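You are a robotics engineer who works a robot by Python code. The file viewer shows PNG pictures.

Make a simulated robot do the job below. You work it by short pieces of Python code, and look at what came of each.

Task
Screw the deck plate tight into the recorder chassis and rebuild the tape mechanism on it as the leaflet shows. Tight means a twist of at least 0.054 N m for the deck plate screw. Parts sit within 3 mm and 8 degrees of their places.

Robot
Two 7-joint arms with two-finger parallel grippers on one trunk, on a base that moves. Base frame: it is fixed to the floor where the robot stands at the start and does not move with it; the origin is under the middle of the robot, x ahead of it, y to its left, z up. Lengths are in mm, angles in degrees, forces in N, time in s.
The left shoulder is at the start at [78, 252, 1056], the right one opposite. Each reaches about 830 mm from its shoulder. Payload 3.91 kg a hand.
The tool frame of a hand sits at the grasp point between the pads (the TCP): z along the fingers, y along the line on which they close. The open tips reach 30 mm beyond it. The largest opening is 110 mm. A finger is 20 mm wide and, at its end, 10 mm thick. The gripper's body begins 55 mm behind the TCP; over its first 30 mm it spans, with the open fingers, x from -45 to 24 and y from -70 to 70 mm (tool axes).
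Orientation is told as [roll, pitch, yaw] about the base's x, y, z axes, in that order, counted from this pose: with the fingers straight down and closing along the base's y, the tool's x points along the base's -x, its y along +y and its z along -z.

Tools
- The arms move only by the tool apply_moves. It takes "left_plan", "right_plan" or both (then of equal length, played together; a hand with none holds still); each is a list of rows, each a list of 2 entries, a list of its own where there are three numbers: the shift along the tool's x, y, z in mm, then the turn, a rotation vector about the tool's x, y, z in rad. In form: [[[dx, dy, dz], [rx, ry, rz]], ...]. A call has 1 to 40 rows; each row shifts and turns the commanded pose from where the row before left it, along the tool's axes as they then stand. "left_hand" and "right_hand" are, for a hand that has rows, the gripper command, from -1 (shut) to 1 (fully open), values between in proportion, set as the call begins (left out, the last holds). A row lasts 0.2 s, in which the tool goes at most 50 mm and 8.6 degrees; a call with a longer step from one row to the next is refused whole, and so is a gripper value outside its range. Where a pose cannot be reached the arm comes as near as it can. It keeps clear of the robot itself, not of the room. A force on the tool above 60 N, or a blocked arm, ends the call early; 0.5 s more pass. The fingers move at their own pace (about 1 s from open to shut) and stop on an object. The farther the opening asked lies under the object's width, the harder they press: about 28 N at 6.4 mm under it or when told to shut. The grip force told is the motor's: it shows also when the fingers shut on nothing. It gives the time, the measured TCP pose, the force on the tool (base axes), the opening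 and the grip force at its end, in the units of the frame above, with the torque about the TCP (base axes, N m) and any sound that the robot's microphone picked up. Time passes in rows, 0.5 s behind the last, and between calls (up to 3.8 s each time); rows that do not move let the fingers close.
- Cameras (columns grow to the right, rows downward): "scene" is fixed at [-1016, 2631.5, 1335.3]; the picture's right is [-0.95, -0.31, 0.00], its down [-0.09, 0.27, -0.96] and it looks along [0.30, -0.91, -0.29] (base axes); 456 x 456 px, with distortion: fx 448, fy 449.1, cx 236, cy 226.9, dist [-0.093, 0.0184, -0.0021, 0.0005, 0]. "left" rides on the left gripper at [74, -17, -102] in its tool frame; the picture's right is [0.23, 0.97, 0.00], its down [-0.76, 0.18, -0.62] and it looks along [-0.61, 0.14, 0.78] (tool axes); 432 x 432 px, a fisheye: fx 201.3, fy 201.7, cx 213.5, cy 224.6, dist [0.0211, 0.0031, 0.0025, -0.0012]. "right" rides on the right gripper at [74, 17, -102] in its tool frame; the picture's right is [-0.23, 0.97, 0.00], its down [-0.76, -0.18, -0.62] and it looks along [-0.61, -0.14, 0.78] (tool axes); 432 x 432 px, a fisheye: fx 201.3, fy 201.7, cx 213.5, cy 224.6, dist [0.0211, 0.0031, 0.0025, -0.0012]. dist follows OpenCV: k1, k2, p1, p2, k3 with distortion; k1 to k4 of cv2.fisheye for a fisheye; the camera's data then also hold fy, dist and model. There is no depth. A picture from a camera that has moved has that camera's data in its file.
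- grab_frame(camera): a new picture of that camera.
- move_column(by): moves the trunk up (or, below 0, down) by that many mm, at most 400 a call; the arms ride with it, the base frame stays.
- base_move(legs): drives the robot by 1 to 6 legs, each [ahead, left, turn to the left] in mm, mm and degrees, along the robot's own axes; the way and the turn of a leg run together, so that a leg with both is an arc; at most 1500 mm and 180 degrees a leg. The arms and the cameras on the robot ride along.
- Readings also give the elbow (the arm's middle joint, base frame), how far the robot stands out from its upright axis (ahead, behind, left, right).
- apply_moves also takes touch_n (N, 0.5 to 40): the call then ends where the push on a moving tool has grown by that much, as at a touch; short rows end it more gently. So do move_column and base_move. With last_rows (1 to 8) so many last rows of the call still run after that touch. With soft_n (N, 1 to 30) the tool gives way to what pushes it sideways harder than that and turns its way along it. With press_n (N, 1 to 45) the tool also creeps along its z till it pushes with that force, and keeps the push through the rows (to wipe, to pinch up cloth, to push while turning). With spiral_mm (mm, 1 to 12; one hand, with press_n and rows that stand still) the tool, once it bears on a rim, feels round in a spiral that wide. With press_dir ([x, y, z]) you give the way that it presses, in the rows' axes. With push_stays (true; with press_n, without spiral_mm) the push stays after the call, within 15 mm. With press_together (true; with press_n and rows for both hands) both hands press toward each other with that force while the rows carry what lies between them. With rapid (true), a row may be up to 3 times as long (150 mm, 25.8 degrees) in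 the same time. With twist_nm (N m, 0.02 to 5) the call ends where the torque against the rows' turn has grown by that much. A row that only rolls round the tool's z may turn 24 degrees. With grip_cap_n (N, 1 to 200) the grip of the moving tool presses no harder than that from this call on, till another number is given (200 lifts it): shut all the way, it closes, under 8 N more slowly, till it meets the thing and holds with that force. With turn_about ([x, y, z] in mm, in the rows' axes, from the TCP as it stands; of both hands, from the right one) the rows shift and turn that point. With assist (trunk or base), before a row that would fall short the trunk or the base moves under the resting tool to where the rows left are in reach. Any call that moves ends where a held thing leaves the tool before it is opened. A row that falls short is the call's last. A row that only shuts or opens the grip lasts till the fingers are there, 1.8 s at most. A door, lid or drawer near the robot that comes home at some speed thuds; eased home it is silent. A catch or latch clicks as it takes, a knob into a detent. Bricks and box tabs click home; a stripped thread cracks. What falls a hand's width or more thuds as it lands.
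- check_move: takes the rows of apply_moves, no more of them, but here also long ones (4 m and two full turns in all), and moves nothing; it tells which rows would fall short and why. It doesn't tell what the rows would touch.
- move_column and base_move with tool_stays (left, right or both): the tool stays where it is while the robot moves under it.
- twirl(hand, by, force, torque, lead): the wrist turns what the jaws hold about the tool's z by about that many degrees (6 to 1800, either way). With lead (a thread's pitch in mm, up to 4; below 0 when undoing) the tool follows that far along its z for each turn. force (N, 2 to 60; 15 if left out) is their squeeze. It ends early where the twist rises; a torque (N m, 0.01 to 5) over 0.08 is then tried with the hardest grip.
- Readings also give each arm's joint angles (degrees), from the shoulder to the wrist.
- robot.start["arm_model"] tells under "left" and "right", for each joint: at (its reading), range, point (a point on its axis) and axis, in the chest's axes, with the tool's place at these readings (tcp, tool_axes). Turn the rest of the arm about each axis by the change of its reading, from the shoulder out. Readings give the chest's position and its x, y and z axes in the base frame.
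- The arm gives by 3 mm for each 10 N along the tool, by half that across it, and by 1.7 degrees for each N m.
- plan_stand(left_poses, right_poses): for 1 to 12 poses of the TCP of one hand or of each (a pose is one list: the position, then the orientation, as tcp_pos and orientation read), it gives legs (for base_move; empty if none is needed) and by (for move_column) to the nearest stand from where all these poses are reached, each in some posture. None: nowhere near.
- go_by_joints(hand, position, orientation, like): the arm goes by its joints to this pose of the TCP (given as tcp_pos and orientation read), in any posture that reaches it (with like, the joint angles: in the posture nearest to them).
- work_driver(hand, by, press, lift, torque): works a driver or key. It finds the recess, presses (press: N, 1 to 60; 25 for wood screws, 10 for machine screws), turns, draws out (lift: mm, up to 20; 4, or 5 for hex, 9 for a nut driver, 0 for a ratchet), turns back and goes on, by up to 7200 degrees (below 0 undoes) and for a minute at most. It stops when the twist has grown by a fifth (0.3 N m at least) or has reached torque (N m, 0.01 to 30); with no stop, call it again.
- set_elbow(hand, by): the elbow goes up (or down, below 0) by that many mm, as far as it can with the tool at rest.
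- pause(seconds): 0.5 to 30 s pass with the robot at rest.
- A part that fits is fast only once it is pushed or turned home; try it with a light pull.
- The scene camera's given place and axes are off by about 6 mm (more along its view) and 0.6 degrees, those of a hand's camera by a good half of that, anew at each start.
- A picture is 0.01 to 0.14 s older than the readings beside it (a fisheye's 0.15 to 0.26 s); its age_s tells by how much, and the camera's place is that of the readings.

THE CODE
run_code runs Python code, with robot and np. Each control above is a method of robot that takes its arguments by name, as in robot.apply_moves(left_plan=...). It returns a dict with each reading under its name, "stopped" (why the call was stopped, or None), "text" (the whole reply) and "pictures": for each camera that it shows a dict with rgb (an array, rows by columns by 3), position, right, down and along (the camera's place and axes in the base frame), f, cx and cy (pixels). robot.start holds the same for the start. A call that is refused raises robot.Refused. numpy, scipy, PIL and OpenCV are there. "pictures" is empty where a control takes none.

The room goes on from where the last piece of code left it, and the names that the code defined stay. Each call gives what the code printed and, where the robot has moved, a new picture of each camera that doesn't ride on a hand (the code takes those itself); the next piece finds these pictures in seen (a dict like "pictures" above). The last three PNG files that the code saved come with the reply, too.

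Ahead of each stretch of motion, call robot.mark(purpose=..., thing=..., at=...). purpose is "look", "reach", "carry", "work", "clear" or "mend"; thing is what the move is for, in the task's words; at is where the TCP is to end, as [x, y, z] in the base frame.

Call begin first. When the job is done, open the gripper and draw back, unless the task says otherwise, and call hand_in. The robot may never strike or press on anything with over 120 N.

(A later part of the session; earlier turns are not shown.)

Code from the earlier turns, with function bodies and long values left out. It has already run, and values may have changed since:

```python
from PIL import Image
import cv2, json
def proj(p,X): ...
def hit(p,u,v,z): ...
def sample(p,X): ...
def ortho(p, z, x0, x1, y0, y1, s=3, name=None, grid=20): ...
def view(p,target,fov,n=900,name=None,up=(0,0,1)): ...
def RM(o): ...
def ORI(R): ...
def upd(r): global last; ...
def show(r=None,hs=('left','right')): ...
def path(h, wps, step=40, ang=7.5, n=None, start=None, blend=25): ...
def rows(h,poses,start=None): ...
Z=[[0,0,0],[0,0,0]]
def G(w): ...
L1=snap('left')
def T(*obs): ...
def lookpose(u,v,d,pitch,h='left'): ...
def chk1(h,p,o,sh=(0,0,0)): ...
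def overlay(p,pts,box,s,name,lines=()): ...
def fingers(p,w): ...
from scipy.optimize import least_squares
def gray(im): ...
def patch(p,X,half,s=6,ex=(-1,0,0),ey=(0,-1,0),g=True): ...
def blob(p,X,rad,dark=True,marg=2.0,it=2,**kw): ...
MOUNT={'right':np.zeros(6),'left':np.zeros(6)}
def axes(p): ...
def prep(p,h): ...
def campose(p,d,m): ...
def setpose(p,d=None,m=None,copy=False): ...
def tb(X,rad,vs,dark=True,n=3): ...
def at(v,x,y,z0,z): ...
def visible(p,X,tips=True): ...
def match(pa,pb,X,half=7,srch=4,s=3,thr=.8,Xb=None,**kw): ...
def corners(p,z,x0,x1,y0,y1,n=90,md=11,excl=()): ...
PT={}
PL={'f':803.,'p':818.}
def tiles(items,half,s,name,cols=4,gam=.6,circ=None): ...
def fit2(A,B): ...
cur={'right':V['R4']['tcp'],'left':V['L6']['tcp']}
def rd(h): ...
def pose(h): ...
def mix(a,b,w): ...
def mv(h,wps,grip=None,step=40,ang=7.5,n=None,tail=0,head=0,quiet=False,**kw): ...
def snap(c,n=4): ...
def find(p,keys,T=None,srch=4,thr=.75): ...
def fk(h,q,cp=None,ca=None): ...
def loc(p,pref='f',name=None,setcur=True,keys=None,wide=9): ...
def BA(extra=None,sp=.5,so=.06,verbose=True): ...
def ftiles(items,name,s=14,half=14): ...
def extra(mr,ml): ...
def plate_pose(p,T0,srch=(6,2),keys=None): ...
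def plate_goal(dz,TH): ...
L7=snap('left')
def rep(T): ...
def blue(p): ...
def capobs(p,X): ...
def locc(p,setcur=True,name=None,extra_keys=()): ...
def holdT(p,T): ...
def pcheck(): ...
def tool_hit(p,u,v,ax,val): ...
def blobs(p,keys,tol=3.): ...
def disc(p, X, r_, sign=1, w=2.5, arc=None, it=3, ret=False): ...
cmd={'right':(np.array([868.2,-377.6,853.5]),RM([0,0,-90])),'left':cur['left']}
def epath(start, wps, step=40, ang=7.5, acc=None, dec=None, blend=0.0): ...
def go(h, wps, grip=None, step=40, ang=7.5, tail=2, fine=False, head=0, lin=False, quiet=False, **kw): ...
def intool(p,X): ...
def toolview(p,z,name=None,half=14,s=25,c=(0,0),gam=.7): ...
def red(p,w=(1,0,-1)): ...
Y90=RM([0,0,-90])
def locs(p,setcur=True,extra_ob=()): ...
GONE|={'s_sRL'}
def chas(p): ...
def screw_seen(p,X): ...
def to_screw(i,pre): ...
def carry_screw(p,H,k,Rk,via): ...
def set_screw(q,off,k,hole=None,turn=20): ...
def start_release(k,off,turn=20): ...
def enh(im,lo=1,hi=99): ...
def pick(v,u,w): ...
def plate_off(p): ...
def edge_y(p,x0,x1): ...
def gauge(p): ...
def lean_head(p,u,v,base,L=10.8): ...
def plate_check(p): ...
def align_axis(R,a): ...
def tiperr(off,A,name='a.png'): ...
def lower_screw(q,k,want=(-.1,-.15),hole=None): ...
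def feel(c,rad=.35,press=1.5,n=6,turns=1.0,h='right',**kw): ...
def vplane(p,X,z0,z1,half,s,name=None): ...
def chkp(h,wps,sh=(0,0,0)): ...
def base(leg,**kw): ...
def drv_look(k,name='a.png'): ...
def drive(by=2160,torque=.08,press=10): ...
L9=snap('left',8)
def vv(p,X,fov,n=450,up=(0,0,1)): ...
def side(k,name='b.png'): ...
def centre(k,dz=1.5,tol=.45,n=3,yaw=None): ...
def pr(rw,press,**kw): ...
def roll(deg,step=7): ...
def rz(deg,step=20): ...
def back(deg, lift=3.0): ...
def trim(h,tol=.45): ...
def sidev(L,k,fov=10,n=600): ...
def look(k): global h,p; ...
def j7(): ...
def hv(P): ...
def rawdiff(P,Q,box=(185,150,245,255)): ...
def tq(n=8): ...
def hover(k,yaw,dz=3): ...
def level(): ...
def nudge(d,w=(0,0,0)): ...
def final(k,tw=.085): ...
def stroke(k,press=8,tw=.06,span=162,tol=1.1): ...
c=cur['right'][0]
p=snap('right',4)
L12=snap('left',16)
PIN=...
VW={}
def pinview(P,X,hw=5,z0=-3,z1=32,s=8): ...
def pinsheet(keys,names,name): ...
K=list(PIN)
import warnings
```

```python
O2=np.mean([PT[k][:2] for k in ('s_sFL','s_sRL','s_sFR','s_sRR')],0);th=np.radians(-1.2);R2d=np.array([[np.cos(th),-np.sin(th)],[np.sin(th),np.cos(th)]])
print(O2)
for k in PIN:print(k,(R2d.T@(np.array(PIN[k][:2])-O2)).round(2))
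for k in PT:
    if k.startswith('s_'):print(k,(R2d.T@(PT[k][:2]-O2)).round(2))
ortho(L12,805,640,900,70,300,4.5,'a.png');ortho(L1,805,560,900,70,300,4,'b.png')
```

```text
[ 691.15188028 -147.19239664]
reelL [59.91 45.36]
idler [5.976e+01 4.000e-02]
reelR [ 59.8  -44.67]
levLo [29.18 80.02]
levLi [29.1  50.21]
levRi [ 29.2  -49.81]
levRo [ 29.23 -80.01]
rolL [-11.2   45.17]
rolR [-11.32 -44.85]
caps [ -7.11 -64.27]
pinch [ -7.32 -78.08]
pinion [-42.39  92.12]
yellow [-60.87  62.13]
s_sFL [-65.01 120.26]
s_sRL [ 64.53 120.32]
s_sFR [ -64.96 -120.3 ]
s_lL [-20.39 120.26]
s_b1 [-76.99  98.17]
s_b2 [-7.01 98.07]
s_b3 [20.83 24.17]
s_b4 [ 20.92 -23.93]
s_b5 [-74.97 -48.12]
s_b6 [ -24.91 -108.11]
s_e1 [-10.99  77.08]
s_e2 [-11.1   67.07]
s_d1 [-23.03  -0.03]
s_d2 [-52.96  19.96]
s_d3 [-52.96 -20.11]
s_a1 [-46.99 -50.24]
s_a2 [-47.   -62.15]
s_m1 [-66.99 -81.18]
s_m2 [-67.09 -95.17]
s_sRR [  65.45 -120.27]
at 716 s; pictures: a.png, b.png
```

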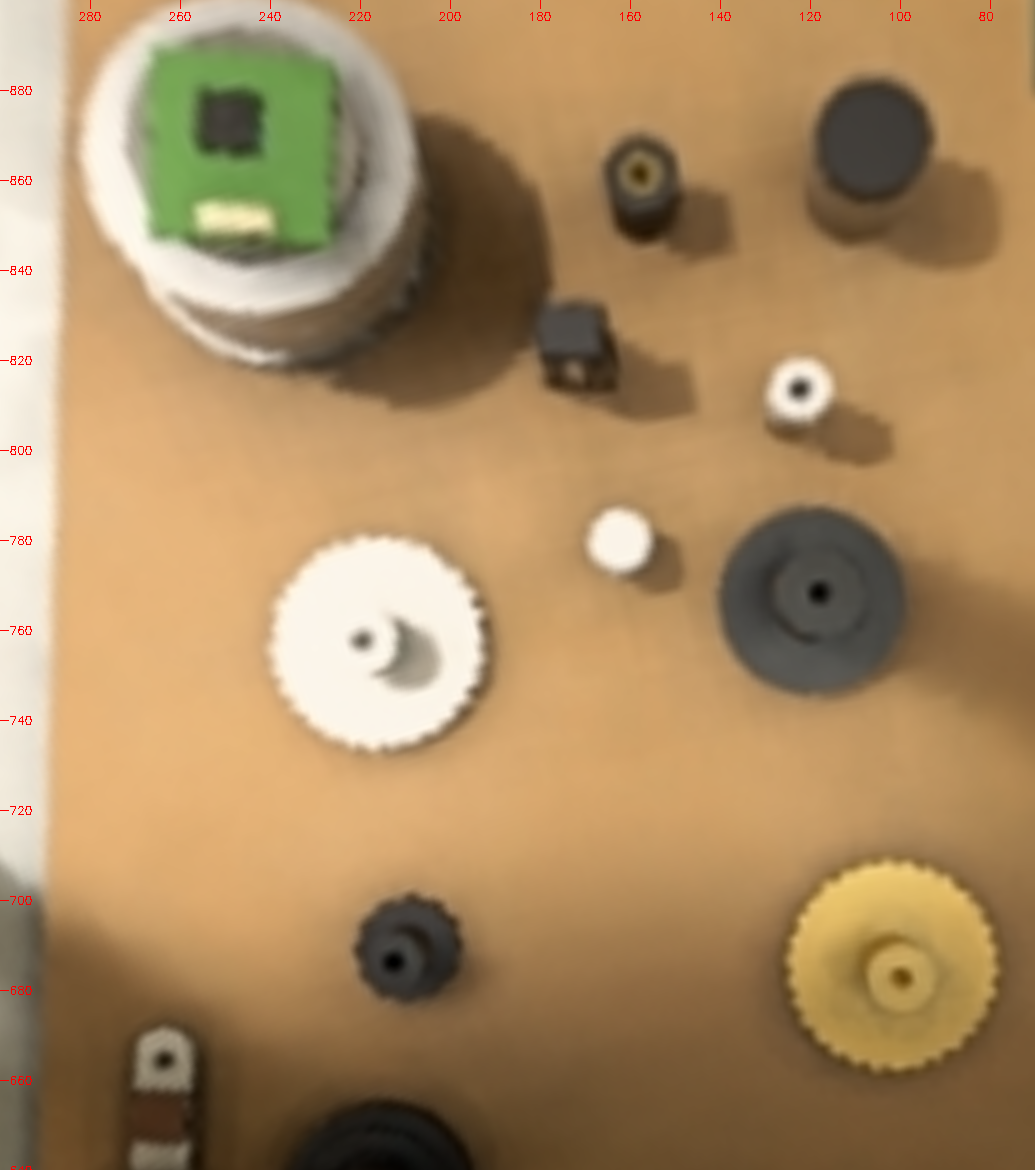

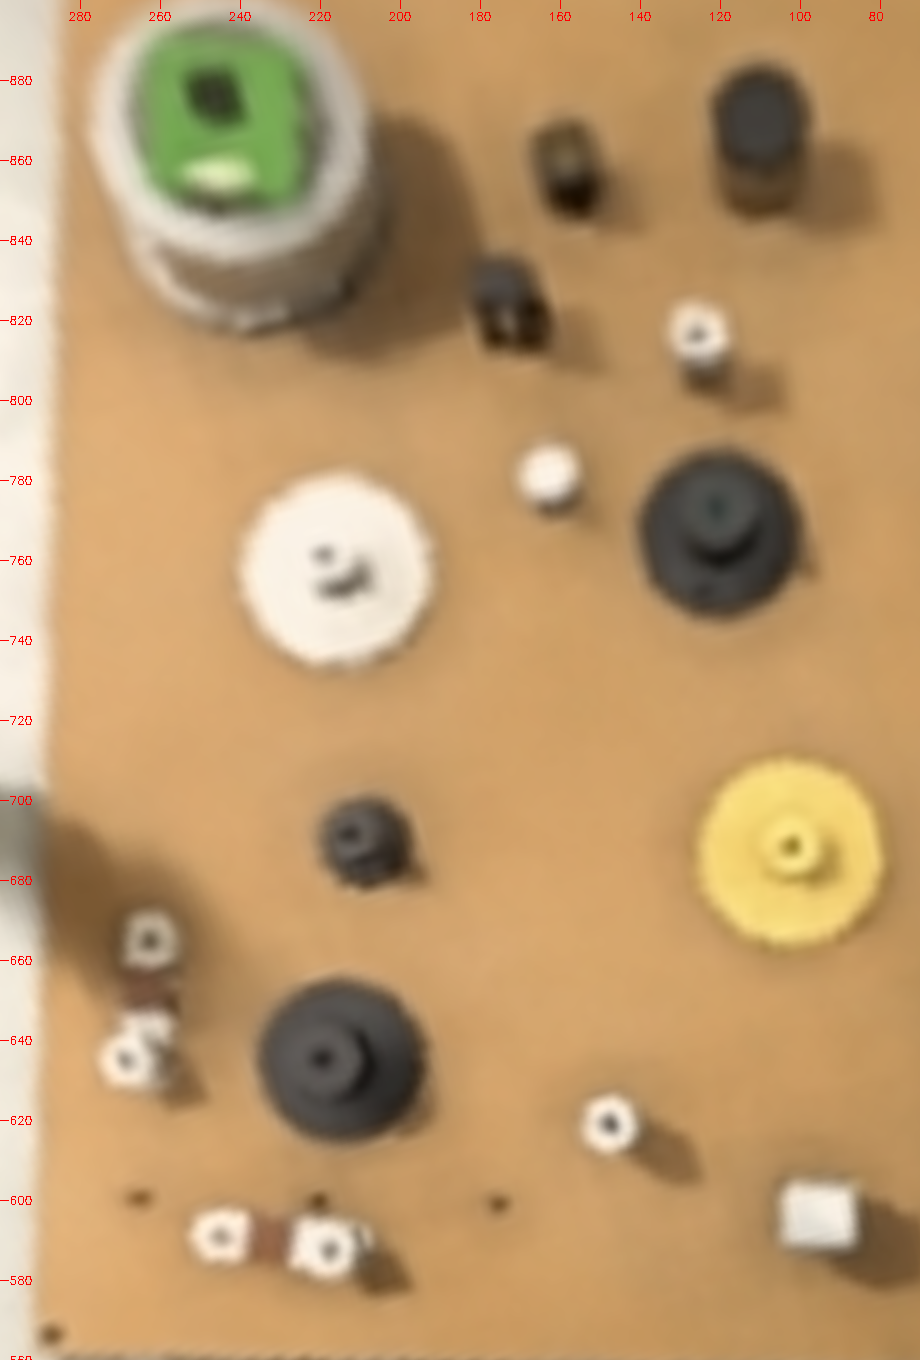

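```python
PF={'reelL':(59.9,45.1),'idler':(59.9,.1),'reelR':(59.9,-44.9),'levLo':(29.1,80.05),'levLi':(29.1,50.05),'levRi':(29.1,-49.95),'levRo':(29.1,-79.95),'rolL':(-11.1,45.05),'rolR':(-11.1,-44.95),'caps':(-7.1,-64.1),'pinch':(-7.1,-78.05),'pinion':(-42.3,92.05),'yellow':(-60.9,62.05),
'erase':(-11.05,72.05),'audio':(-47,-56.15),'motor':(-67.05,-88.15),'drum':(-43,0)}
PH={k:v[2] for k,v in PIN.items()};PH['pinion']=15
def W(k): return O2+R2d@np.array(PF[k])
MAT={'idler':(755.3,216,17),'reelA':(764.5,121,23),'reelB':(634.5,215,23),'pinion':(688,209,18),'yellow':(685,103,17),'rolA':(807.5,126,23),'rolB':(618,147,23),'levA':(643,262,14),'levB':(590,225,14),'erase':(820,171,22),'motor':(856,111,32),'audio':(596,96,25),'pinch':(853,158,20),'cap':(778,162,10),'drum':(848,236,50)}
def two(lw,rw_,step=150,ang=40):
    a=rows('left',path('left',lw,step=step,ang=ang,start=cmd['left']),start=cmd['left']);b=rows('right',path('right',rw_,step=step,ang=ang,start=cmd['right']),start=cmd['right'])
    n=max(len(a),len(b));return a+[Z]*(n-len(a)),b+[Z]*(n-len(b))
cmd['left']=cur['left']=rd('left');cmd['right']=cur['right']=rd('right')
LW=[((760,230,1085),None),((600,460,1085),None)]
for k,(x,y,hh) in MAT.items():
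    a,b=two(LW,[((850,-250,1010),Y90),((720,-100,960),Y90),((x,y,900),Y90),((x,y,838),Y90)])
    print(k,robot.check_move(left_plan=a,right_plan=b)['text'][:260].replace('\n',' | '))
```

```text
idler left hand would fall short: row 3, 4, 5, 6, 7, 8 (row 3: joint 1, 6 at its end (1 is at the shoulder); short by 23.0 mm and 0.0 degrees; another posture of the arm reaches the last pose; with assist the robot looks for a place from which the rows are in reach)
reelA left hand would fall short: row 3, 4, 5, 6, 7 (row 3: joint 1, 6 at its end (1 is at the shoulder); short by 23.0 mm and 0.0 degrees; another posture of the arm reaches the last pose; with assist the robot looks for a place from which the rows are in reach)
reelB left hand would fall short: row 3, 4, 5, 6, 7, 8 (row 3: joint 1, 6 at its end (1 is at the shoulder); short by 23.0 mm and 0.0 degrees; another posture of the arm reaches the last pose; with assist the robot looks for a place from which the rows are in reach)
pinion left hand would fall short: row 3, 4, 5, 6, 7, 8 (row 3: joint 1, 6 at its end (1 is at the shoulder); short by 23.0 mm and 0.0 degrees; another posture of the arm reaches the last pose; with assist the robot looks for a place from which the rows are in reach)
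yellow left hand would fall short: row 3, 4, 5, 6, 7 (row 3: joint 1, 6 at its end (1 is at the shoulder); short by 23.0 mm and 0.0 degrees; another posture of the arm reaches the last pose; with assist the robot looks for a place from which the rows are in reach)
rolA left hand would fall short: row 3, 4, 5, 6, 7 (row 3: joint 1, 6 at its end (1 is at the shoulder); short by 23.0 mm and 0.0 degrees; another posture of the arm reaches the last pose; with assist the robot looks for a place from which the rows are in reach)
rolB left hand would fall short: row 3, 4, 5, 6, 7 (row 3: joint 1, 6 at its end (1 is at the shoulder); short by 23.0 mm and 0.0 degrees; another posture of the arm reaches the last pose; with assist the robot looks for a place from which the rows are in reach)
levA left hand would fall short: row 3, 4, 5, 6, 7, 8 (row 3: joint 1, 6 at its end (1 is at the shoulder); short by 23.0 mm and 0.0 degrees; another posture of the arm reaches the last pose; with assist the robot looks for a place from which the rows are in reach)
levB left hand would fall short: row 3, 4, 5, 6, 7, 8 (row 3: joint 1, 6 at its end (1 is at the shoulder); short by 23.0 mm and 0.0 degrees; another posture of the arm reaches the last pose; with assist the robot looks for a place from which the rows are in reach)
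erase left hand would fall short: row 3, 4, 5, 6, 7 (row 3: joint 1, 6 at its end (1 is at the shoulder); short by 23.0 mm and 0.0 degrees; another posture of the arm reaches the last pose; with assist the robot looks for a place from which the rows are in reach)
motor left hand would fall short: row 3, 4, 5, 6, 7 (row 3: joint 1, 6 at its end (1 is at the shoulder); short by 23.0 mm and 0.0 degrees; another posture of the arm reaches the last pose; with assist the robot looks for a place from which the rows are in reach)
audio left hand would fall short: row 3, 4, 5, 6, 7 (row 3: joint 1, 6 at its end (1 is at the shoulder); short by 23.0 mm and 0.0 degrees; another posture of the arm reaches the last pose; with assist the robot looks for a place from which the rows are in reach) | ri
pinch left hand would fall short: row 3, 4, 5, 6, 7 (row 3: joint 1, 6 at its end (1 is at the shoulder); short by 23.0 mm and 0.0 degrees; another posture of the arm reaches the last pose; with assist the robot looks for a place from which the rows are in reach)
cap left hand would fall short: row 3, 4, 5, 6, 7 (row 3: joint 1, 6 at its end (1 is at the shoulder); short by 23.0 mm and 0.0 degrees; another posture of the arm reaches the last pose; with assist the robot looks for a place from which the rows are in reach)
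drum left hand would fall short: row 3, 4, 5, 6, 7, 8 (row 3: joint 1, 6 at its end (1 is at the shoulder); short by 23.0 mm and 0.0 degrees; another posture of the arm reaches the last pose; with assist the robot looks for a place from which the rows are in reach)
at 716 s; pictures: scene
```

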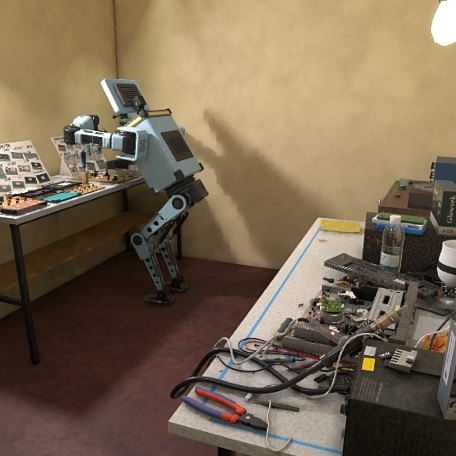

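```python
for LW in ([((810,250,1070),None),((760,560,1070),None)],[((810,250,1070),None),((740,620,1060),[0,0,20])]):
    a=rows('left',path('left',LW,step=150,ang=40,start=cmd['left']),start=cmd['left']);print(LW,robot.check_move(left_plan=a)['text'][:200])
LW=[((810,250,1070),None),((760,560,1070),None)]
for k,(x,y,hh) in MAT.items():
    a,b=two(LW,[((850,-250,1010),Y90),((720,-100,960),Y90),((x,y,900),Y90),((x,y,838),Y90)])
    print(k,len(b),robot.check_move(left_plan=a,right_plan=b)['text'][:300].replace('\n',' | '))
```

```text
[((810, 250, 1070), None), ((760, 560, 1070), None)] every row is in reach
[((810, 250, 1070), None), ((740, 620, 1060), [0, 0, 20])] left hand would fall short: row 4 (row 4: joint 1, 6 at its end (1 is at the shoulder); short by 43.0 mm and 2.0 degrees; another posture of the arm reaches the last pose; with assist the robot looks 
idler 8 every row is in reach
reelA 7 every row is in reach
reelB 8 every row is in reach
pinion 8 every row is in reach
yellow 7 every row is in reach
rolA 7 every row is in reach
rolB 7 every row is in reach
levA 8 right hand would fall short: row 7 (row 7: the arm would meet the robot's body; short by 19.0 mm and 0.0 degrees; another posture of the arm reaches the last pose; with assist the robot looks for a place from which the rows are in reach)
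levB 8 right hand would fall short: row 7, 8 (row 7: the arm would meet the robot's body; short by 67.0 mm and 0.0 degrees; another posture of the arm reaches the last pose; with assist the robot looks for a place from which the rows are in reach)
erase 7 every row is in reach
motor 7 every row is in reach
audio 7 right hand would fall short: row 6 (row 6: the arm would meet the robot's body; short by 34.0 mm and 0.0 degrees; another posture of the arm reaches the last pose; with assist the robot looks for a place from which the rows are in reach)
pinch 7 every row is in reach
cap 7 every row is in reach
drum 8 every row is in reach
at 716 s; pictures: scene
```

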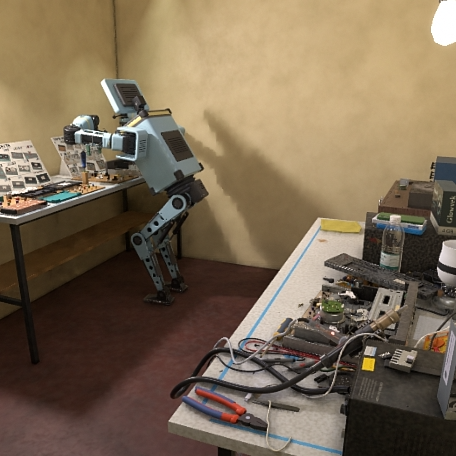

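```python
def reach(sh,items):
    bad=[]
    for k,(x,y,z,yaw) in items.items():
        s=np.array(sh,float)
        a,b=two(LW,[((850,-250,1010),Y90),((740,-100,960),Y90),(np.array([x,y,z+65])-s,[0,0,yaw]),(np.array([x,y,z])-s,[0,0,yaw])])
        tx=robot.check_move(left_plan=a,right_plan=b)['text']
        if 'every row' not in tx:
            import re;m=re.search(r'\(row \d+: (.*?); short by ([\d.]+)',tx);bad.append((k,m.group(1)[:28],m.group(2)) if m else (k,tx[:80]))
    print(sh,bad)
IT={k:(x,y,838+(25 if k=='drum' else 0),-90) for k,(x,y,hh) in MAT.items()};IT['levA']=(643,262,838,-180)
for k in ('reelR','levRo','pinion','yellow','motor','drum'):IT['P'+k]=(*W(k),865,-90)
for sh in [(-40,0,0),(-67,0,0),(-67,30,0),(-50,40,0),(-90,40,0),(-67,70,0)]:reach(sh,IT)
```

```text
(-40, 0, 0) [('Pyellow', 'joint 4 at its end (1 is at ', '55.0'), ('Pmotor', 'joint 4 at its end (1 is at ', '64.0')]
(-67, 0, 0) [('drum', 'the arm would meet the robot', '17.0')]
(-67, 30, 0) []
(-50, 40, 0) [('Pyellow', 'joint 4 at its end (1 is at ', '32.0')]
(-90, 40, 0) []
(-67, 70, 0) []
at 716 s; pictures: scene
```

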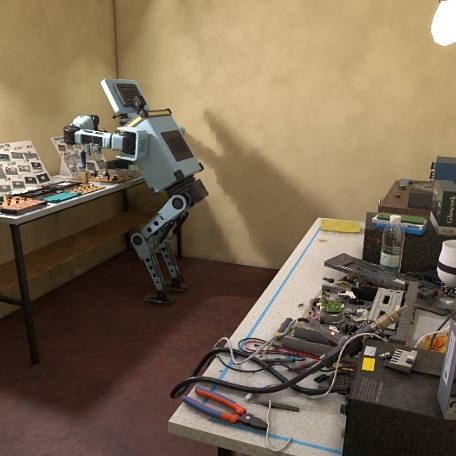

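```python
x,y,hh=MAT['idler'];MZ=805.
robot.mark(purpose='reach',thing='idler gear',at=[x,y,MZ+hh+30+14])
base([-80,50,0])
cl=cmd['left'][0]
LW=[(cl+[-8,50,86],None),(cl+[-58,393,86],None)]
RW=[((820,-250,1020),Y90),((745,0,950),Y90),((x,y-15,895),Y90),((x,y,MZ+hh+30+14),Y90)]
pa=epath(cmd['left'],LW,step=45);pb=epath(cmd['right'],RW,step=45)
a=rows('left',pa,start=cmd['left']);b=rows('right',pb,start=cmd['right']);n=max(len(a),len(b))+2
a=a+[Z]*(n-len(a));b=b+[Z]*(n-len(b))
tx=robot.check_move(left_plan=a,right_plan=b)['text'];print(len(pa),len(pb),tx)
if 'every row' in tx:
    r=upd(robot.apply_moves(left_plan=a,right_plan=b,right_hand=G(26)));show(r,('left','right'))
    cmd['left']=cur['left']=rd('left');cur['right']=rd('right');cmd['right']=mix(pb[-1],rd('right'),.15)
    I1=snap('right',8);Image.fromarray(cv2.resize(I1['rgb'],None,fx=2,fy=2,interpolation=cv2.INTER_CUBIC)).save('a.png')
```

```text
base [272.6, 157.1, -0.2] None [735.0, 216.8, 984.9] [874.8, -384.6, 1053.4]
15 20 every row is in reach
t 722.0 stopped: None
  left [677.9, 610.2, 1070.5] [0.1, -0.4, 0.1] F [0.3, -0.2, -0.4] T [0.0, -0.01, -0.03] open 109.8 grip 0.1
  right [755.3, 215.4, 865.6] [0.3, -0.2, -90.3] F [-0.6, 0.8, -0.6] T [-0.03, 0.02, 0.0] open 25.5 grip 0.0
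at 722 s; pictures: scene, a.png
```

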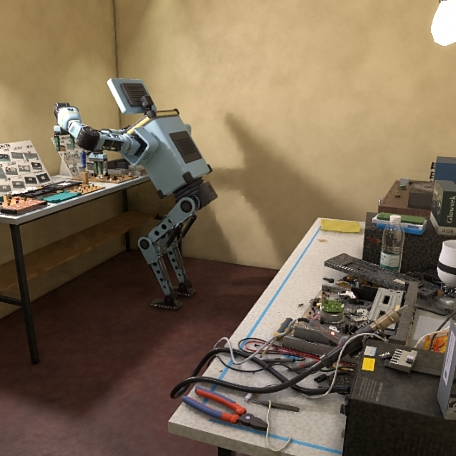

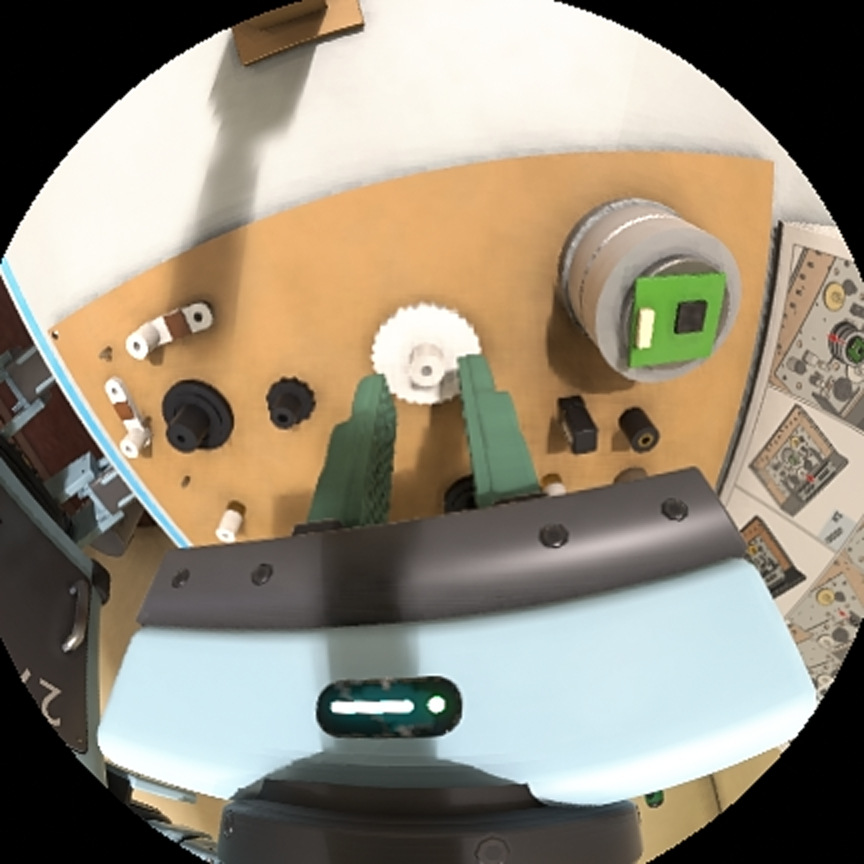

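```python
MP={'idler':[755.3,216,822],'reelA':[764.5,121,828],'reelB':[634.5,215,828],'pinion':[688,209,823],'yellow':[685,103,821],'rolA':[807.5,126,828],'rolB':[618,147,828],'pinch':[853,158,825],
'levAt':[633.5,263,822],'levAs':[663.5,262,810],'levBt':[590,214,822],'levBs':[590,244,810],'h1':[599,267,805],'h2':[598,222,805],'h3':[597,177,805],'hc':[565,288,805]}
MP={k:np.array(v,float) for k,v in MP.items()}
MV={'I1':I1,'L7':L7,'L12':L12,'L9':L9,'L1':L1}
if 'raw' not in L1: prep(L1,'left')
def sheet(MV,MP,name,half=7,s=6,keys=None):
    rr=[]
    for nm,P in MV.items():
        ims=[]
        for k in (keys or MP):
            im,_=patch(P,MP[k],half,s,g=False);im=enh(im).copy() if im.max()>0 else im.copy();m=im.shape[0]//2
            cv2.line(im,(m-3,m),(m+3,m),(255,0,0),1);cv2.line(im,(m,m-3),(m,m+3),(255,0,0),1);cv2.putText(im,k,(0,10),0,.35,(0,0,255),1);ims.append(im)
        rr.append(np.hstack(ims))
    Image.fromarray(np.vstack(rr)).save(name)
sheet(MV,MP,'a.png')
```

```text
at 722 s; pictures: a.png
```

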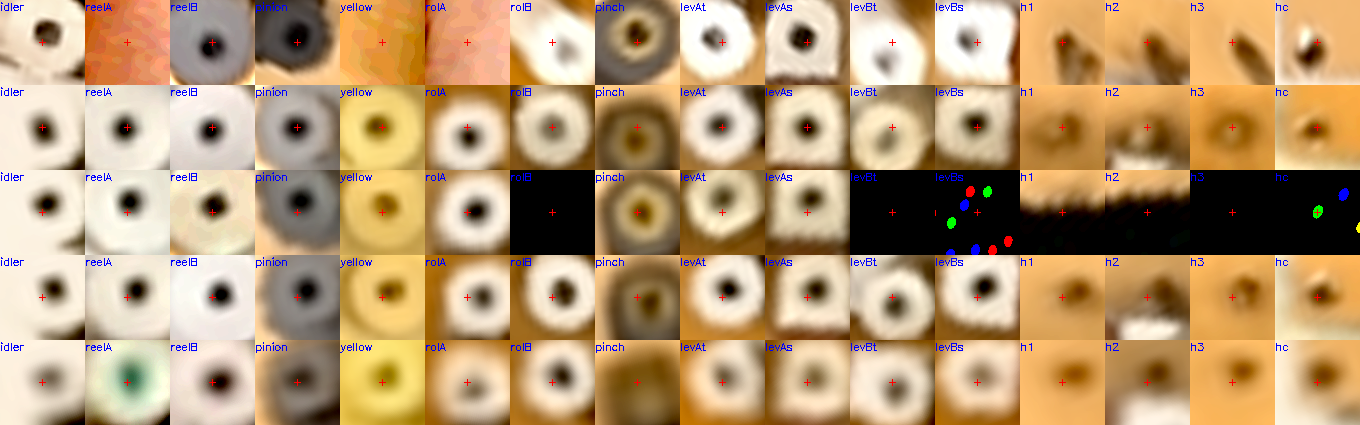

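```python
I1=snap('right',24)
v=view(I1,[610,225,808],42,1100);Image.fromarray(enh(v['rgb'])).save('a.png')
v=view(I1,[838,195,820],45,1100);Image.fromarray(enh(v['rgb'])).save('b.png')
v=view(L9,[600,215,808],24,1100,up=(1,0,0));Image.fromarray(enh(v['rgb'])).save('c.png')
```

```text
at 722 s; pictures: a.png, b.png, c.png
```

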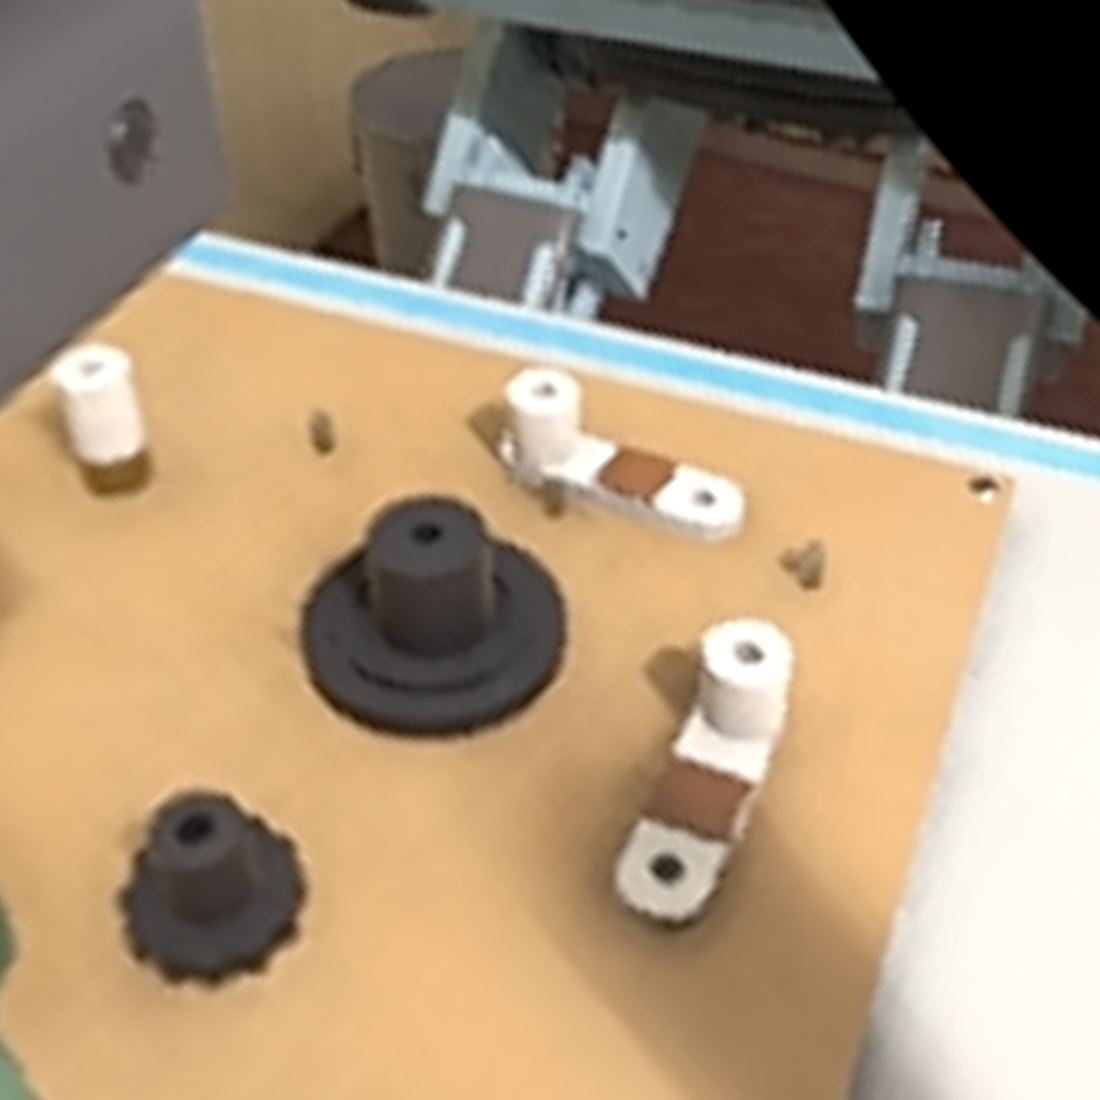

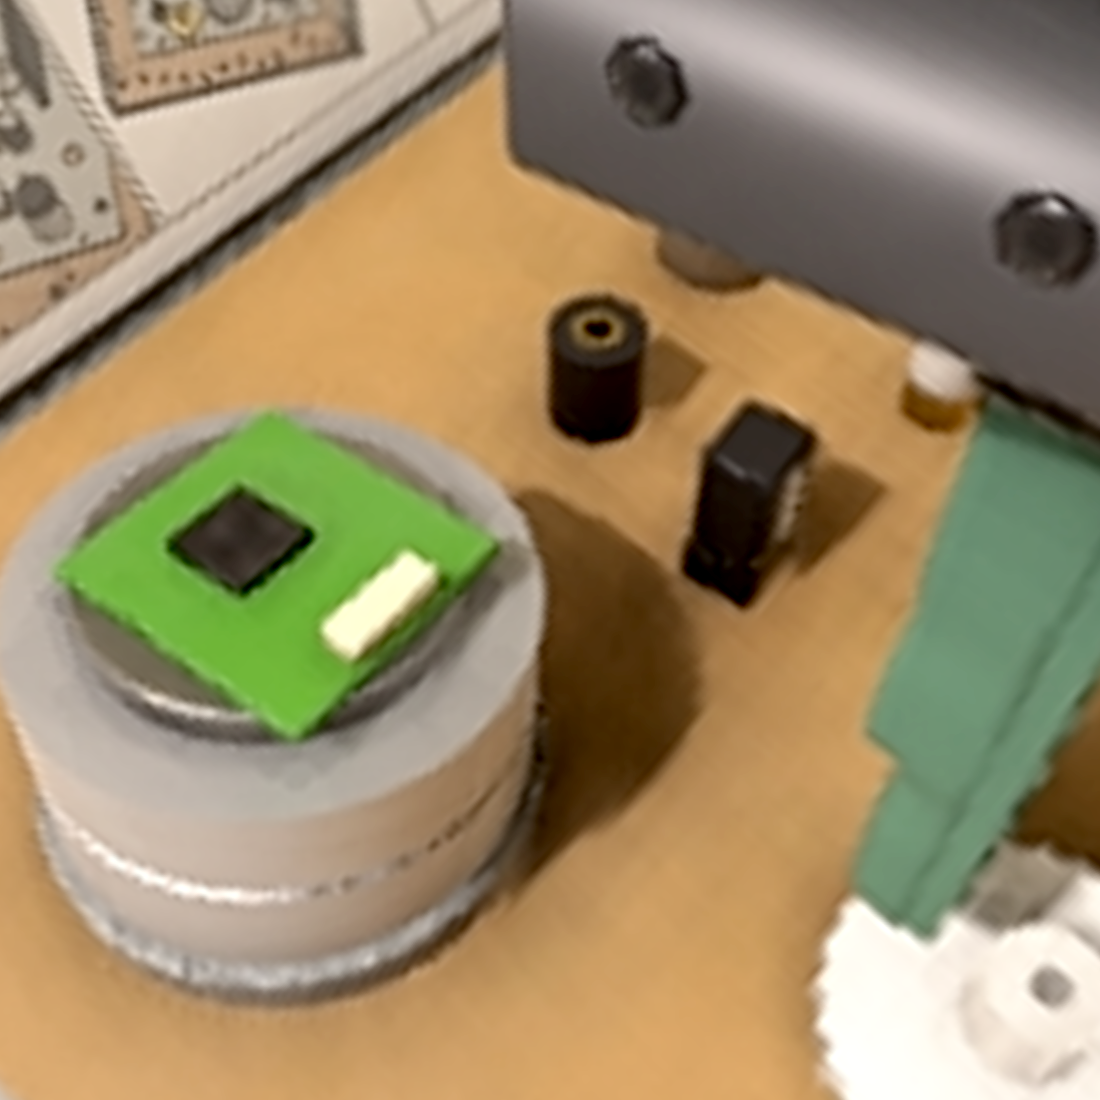

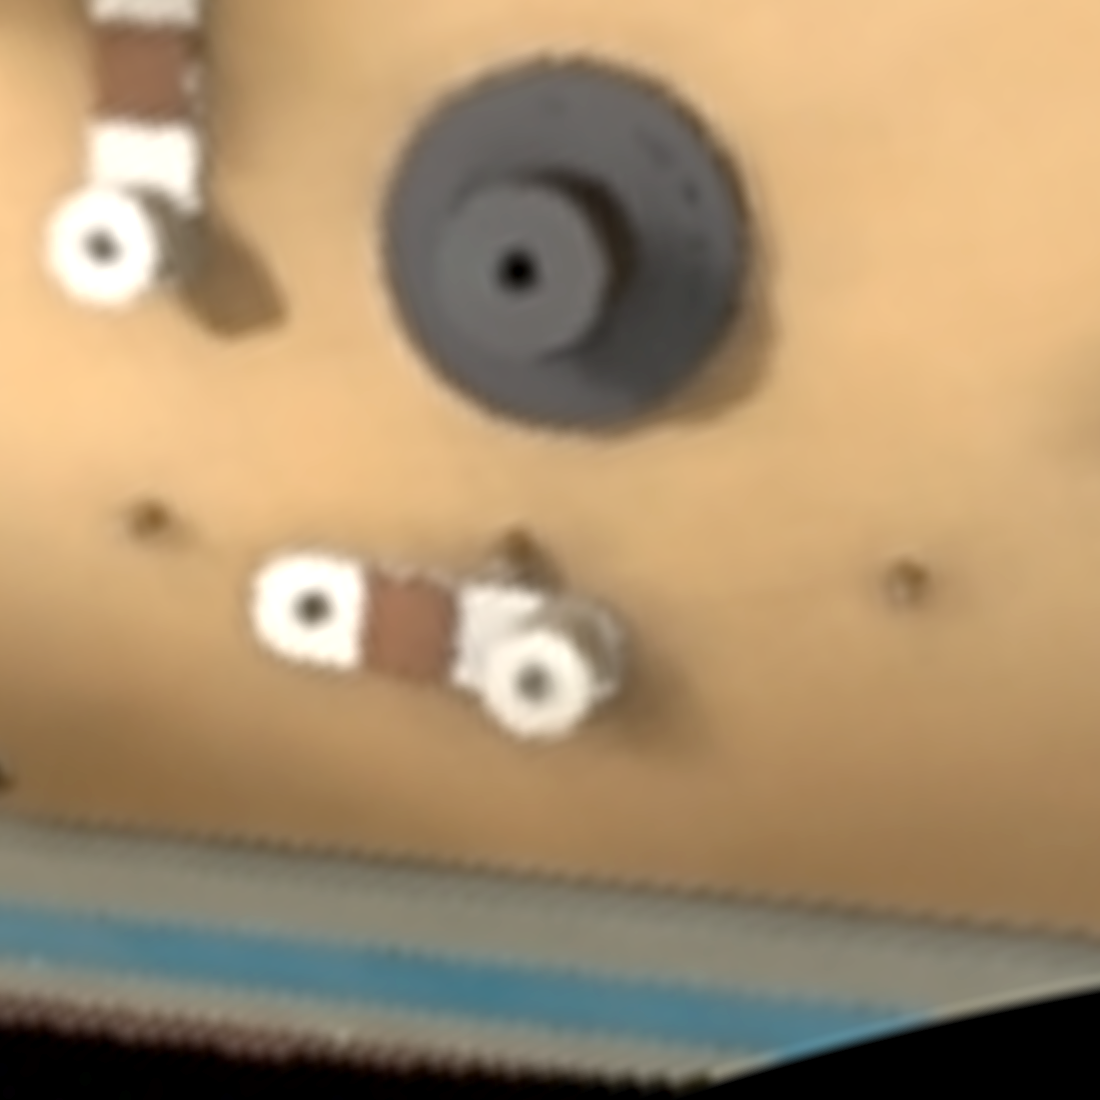

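```python
MV['I1']=I1
def bore(P,X,rad=1.9):
    b=blob(P,X,rad,marg=1.6,it=3)
    if b is None or np.linalg.norm(b[0]-X)>4 or not 2<b[1]<5.5:return None
    return proj(P,b[0][None])[0]
SKIP={'I1':['reelA','yellow','rolA','h1','h2','h3','hc'],'L12':['rolB','levBt','levBs','h1','h2','h3','hc','reelB'],'L7':['h1','h2','h3','hc'],'L9':['h1','h2','h3','hc'],'L1':['h1','h2','h3','hc','pinch']}
def matBA(fix='I1'):
    ob=[(nm,k,bore(P,MP[k])) for nm,P in MV.items() for k in MP if k not in SKIP.get(nm,[]) and k not in MGONE.get(nm,[])];ob=[o for o in ob if o[2] is not None]
    ks=[k for k in MP if sum(o[1]==k for o in ob)>=2];ob=[o for o in ob if o[1] in ks];vs=list(MV)
    def f(a):
        X=dict(zip(ks,a[:3*len(ks)].reshape(-1,3)));D=dict(zip(vs,a[3*len(ks):-6].reshape(-1,6)));m=a[-6:]
        Ps={nm:setpose(MV[nm],D[nm],m=(MOUNT['left']+m if MV[nm]['h']=='left' else None),copy=True) for nm in vs}
        res=[(proj(Ps[nm],X[k][None])[0]-u)/.25 for nm,k,u in ob]
        return np.r_[np.ravel(res),np.ravel([D[nm]/[.8,.8,.8,.08,.08,.08] for nm in vs]),m/[1,1,1,.3,.3,.3]]
    a0=np.r_[np.ravel([MP[k] for k in ks]),np.zeros(6*len(vs)+6)]
    o=least_squares(f,a0,loss='soft_l1');a=o.x
    for k,X in zip(ks,a[:3*len(ks)].reshape(-1,3)):MP[k]=X;print(k,X.round(2),sum(o_[1]==k for o_ in ob))
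    for nm,d in zip(vs,a[3*len(ks):-6].reshape(-1,6)):setpose(MV[nm],d,m=(MOUNT['left']+a[-6:] if MV[nm]['h']=='left' else None));print(nm,d.round(2))
    print(a[-6:].round(2),'rms px',np.sqrt(np.mean(o.fun[:2*len(ob)]**2))*.25)
MGONE={}
matBA();sheet(MV,MP,'a.png')
print(intool(I1,MP['idler']),np.linalg.norm((MP['levAt']-MP['levAs'])[:2]),np.linalg.norm((MP['levBt']-MP['levBs'])[:2]))
```

```text
idler [756.9  216.56 824.62] 5
reelA [766.29 122.23 828.97] 4
reelB [635.95 216.23 830.04] 4
pinion [690.01 210.15 824.89] 5
yellow [686.81 104.82 823.98] 4
rolA [807.32 126.41 830.22] 4
rolB [620.09 148.02 830.94] 4
pinch [853.58 158.62 825.25] 4
levAt [636.   264.77 823.88] 5
levAs [665.77 263.18 812.24] 5
levBt [589.68 216.2  823.97] 4
levBs [592.5  245.93 811.56] 4
I1 [-0.32 -0.16 -0.5   0.   -0.01  0.01]
L7 [ 0.5  -0.43  0.33 -0.01  0.02  0.01]
L12 [-0.19 -0.33  0.12  0.    0.    0.01]
L9 [ 0.47  0.71  0.01  0.01 -0.03 -0.  ]
L1 [-0.38  0.33 -0.01  0.01  0.02 -0.02]
[-0.53  0.25 -0.87 -0.41  0.05  0.06] rms px 0.2748079217054241
[ 1.80574629  0.64310599 40.30873043] 29.8105778627962 29.8702152607554
at 722 s; pictures: a.png
```

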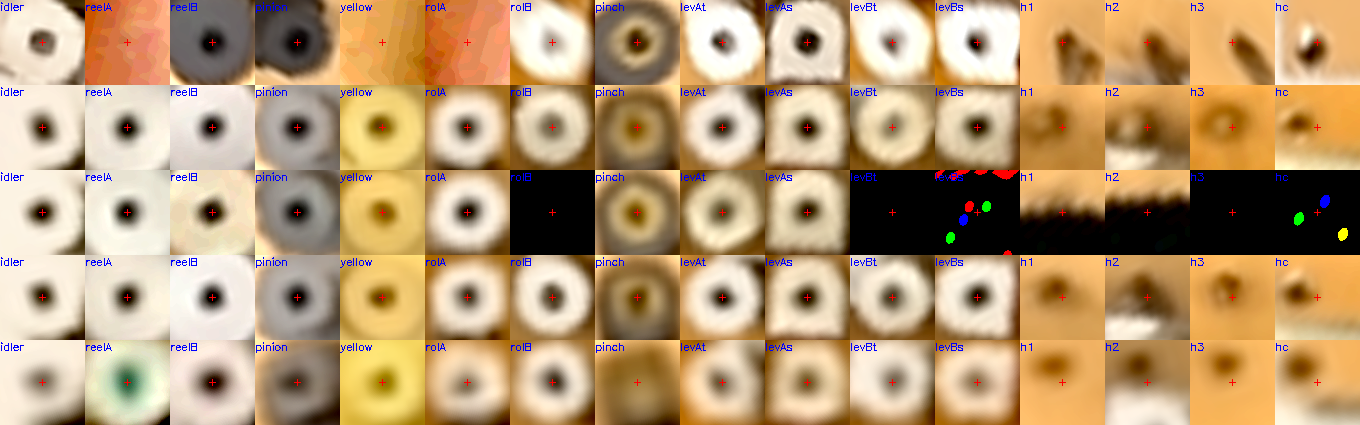

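```python
MG=set()
def locm(p,skip=(),quiet=False):
    Wt=np.array([.9,.9,.7,.08,.08,.08]);ob=[]
    for it in range(2):
        ob=[]
        for k,X in MP.items():
            if k in MG or k in skip or k[0]=='h':continue
            u=proj(p,X[None])[0]
            if np.linalg.norm(u-[p['cx'],p['cy']])>205 or hidden(p,X):continue
            u=bore(p,X)
            if u is not None and np.linalg.norm(u-proj(p,X[None])[0])<(3.5 if it==0 else 1.2):ob.append((k,u))
        if not ob:break
        X=np.array([MP[k] for k,_ in ob]);U=np.array([u for _,u in ob])
        setpose(p,least_squares(lambda d:np.r_[(proj(setpose(p,d,copy=True),X)-U).ravel()/.3,d/Wt],p['d'],loss='soft_l1').x)
    if not quiet:print('locm',[k for k,_ in ob],'d',p['d'][:3].round(2),'tcp',p['tcp'][0].round(2),ORI(p['tcp'][1]).round(2))
    cur['right']=p['tcp'];return p
def hidden(p,X):
    # behind the gripper body or a finger?
    t,R=p['tcp'];c=R.T@(p['position']-t);x=R.T@(X-t);w=p['open']/2
    for z in np.arange(-60,31,3.):
        if z>x[2]:break
        q=c+(x-c)*(z-c[2])/(x[2]-c[2])
        if z<-50 and -47<q[0]<27 and abs(q[1])<72:return True
        if abs(q[0])<12.5 and w-1<abs(q[1])<w+(12 if z>2 else 21):return True
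    return False
def tv(p,z,name='a.png',half=20,s=18,marks=()):
    im=enh(toolview(p,z,half=half,s=s)).copy();m=im.shape[0]//2
    for (x,y,rad) in marks:cv2.circle(im,(int((m-y*s)*16),int((m+x*s)*16)),int(rad*s*16),(255,0,0),1,cv2.LINE_AA,4)
    if name:Image.fromarray(im).save(name)
    return im
def boretool(p,z,xy=(0,0),rad=1.9):
    t,R=p['tcp'];b=blob(p,t+R@np.array([xy[0],xy[1],z]),rad,marg=1.6,it=3,ex=R[:,0],ey=R[:,1])
    return None if b is None else (intool(p,b[0]),b[1])
DEP={'idler':10,'reelA':12,'reelB':12,'pinion':10,'yellow':10,'rolA':13,'rolB':13,'pinch':11}
k='idler';cur['right']=I1['tcp']
tg=MP[k]+[0,0,30.4-DEP[k]]
robot.mark(purpose='reach',thing='idler gear',at=list(tg))
go('right',[(tg+[0,0,12],Y90),(tg,Y90)],fine=True,step=12,tail=2)
p=snap('right',8);locm(p);g=intool(p,MP[k]);print(g.round(2),boretool(p,g[2],g[:2]));tv(p,g[2],half=28,s=14,marks=[(g[0],g[1],1.9)])
```

```text
t 723.5 right [755.9, 217.3, 846.0] [-0.4, 0.3, -89.6] err [-0.3 -0.3 -0. ] F [-0.22, 0.45, -0.13] T [-0.03, 0.0, -0.02] open 25.5 grip 0.1 elb [686.9, -82.0, 1059.4]
locm ['idler', 'reelB', 'pinion', 'levAt', 'levAs', 'levBt', 'levBs'] d [-0.18  0.71 -0.21] tcp [756.25 216.91 845.31] [ -0.35   0.29 -89.69]
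[-0.46  0.78 20.68] (array([-0.37356871,  0.81829254, 20.67723   ]), np.float32(4.2150354))
at 724 s; pictures: scene, a.png
```

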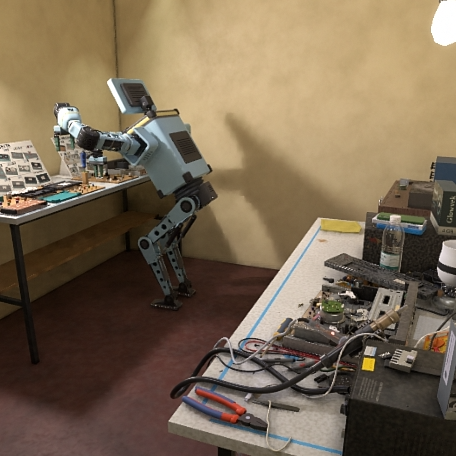

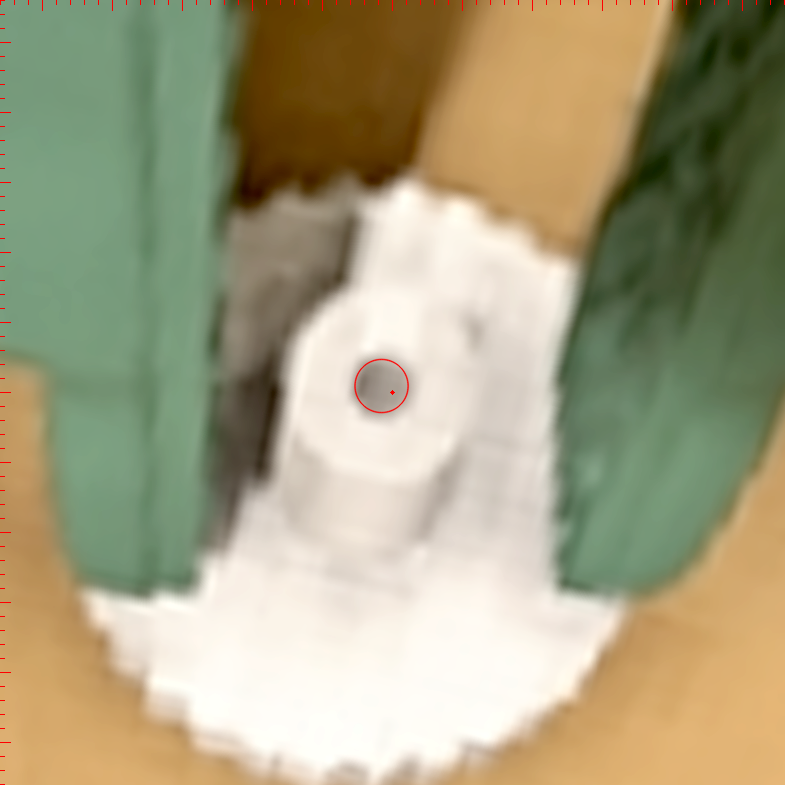

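```python
HT={'idler':18.5,'reelA':23.5,'reelB':23.5,'pinion':18.5,'yellow':18.5,'rolA':24,'rolB':24,'pinch':19}
def close(w,n=4):
    r=upd(robot.apply_moves(right_plan=[Z]*n,right_hand=G(max(w-8,0))));print('closed',r['right_opening'],r['right_grasp_force'],r.get('right_mean force'));return r
def carry(xy,zh,yaw,top=940,step=45,up=18):
    c=cur['right'][0];Rw=RM([0,0,yaw]);tg=np.r_[xy,zh];d=(tg-c)[:2];u=d/np.linalg.norm(d)
    w=[(c+[0,0,up],None),(np.r_[c[:2]+u*20,max(c[2]+up+20,top-35)],None),(np.r_[c[:2]+u*90,top],mix((c,cur['right'][1]),(c,Rw),.35)[1]),(np.r_[tg[:2]-u*28,top],Rw),(np.r_[tg[:2]-u*3,max(top-22,zh+6)],Rw),(tg,Rw)]
    return go('right',w,fine=True,step=step,tail=2)
close(14)
p=snap('right',8);locm(p,skip=[k]);zt=intool(p,MP[k])[2];B=boretool(p,zt)[0];print(B.round(2));MG.add(k)
pin='idler';Rw=RM([0,0,-90]);xy=W(pin)-(Rw@B)[:2];zh=PL['s']+PH[pin]+zt+HT[k]+5
robot.mark(purpose='carry',thing='idler gear',at=[*xy,PL['s']+zt+HT[k]])
carry(xy,zh,-90)
p=snap('right',8);locs(p);B=boretool(p,zt)[0];print(B.round(2),'pin in tool',intool(p,np.r_[W(pin),PL['s']+PH[pin]]).round(2))
Image.fromarray(cv2.resize(p['rgb'],None,fx=2,fy=2,interpolation=cv2.INTER_CUBIC)).save('a.png');tv(p,zt,'b.png',half=28,s=14,marks=[(B[0],B[1],1.9)])
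for k_,u in p['ob']:print(k_,(hit(p,*u,PT[k_][2])-PT[k_])[:2].round(2),end=' ')
```

```text
closed 12.3 19.9 [-0.01, 0.13, -0.15]
locm ['reelB', 'pinion', 'levAt', 'levAs', 'levBt', 'levBs'] d [-0.08  0.77 -0.28] tcp [756.34 216.97 845.24] [ -0.36   0.3  -89.67]
[-2.97  3.02 20.61]
t 728.4 right [747.8, -143.3, 891.7] [0.0, -0.1, -90.2] err [-0.   1.5  0.9] F [0.52, 0.09, -0.28] T [0.02, 0.03, 0.0] open 12.3 grip 19.3 elb [537.5, -369.5, 1070.4]
loc 18 med 0.25 d [-0.07 -0.09 -0.16 -0.02 -0.    0.31] tcp [ 748.49 -143.93  891.26] [ 4.000e-02 -6.000e-02 -8.991e+01]
[-1.000e-02  5.100e-01  2.061e+01] pin in tool [-4.37  2.51 45.39]
s_b1 [-0.35 -0.47] s_b2 [ 0.84 -0.41] s_b3 [ 0.31 -0.08] s_b5 [-0.01 -0.13] s_e1 [-0.07 -0.15] s_e2 [-0.01 -0.04] s_d1 [0.07 0.29] s_d2 [-0.14 -0.03] s_d3 [-0.12  0.1 ] s_a1 [-0.09  0.45] s_a2 [-0.32  0.57] s_m1 [-0.3  -0.18] fb5 [0.14 0.15] fb7 [ 0.01 -0.37] g2 [-0.11 -0.57] g3 [0.06 0.02] g8 [-0.    0.17] g19 [-0.03  0.63]
at 728 s; pictures: scene, a.png, b.png
```

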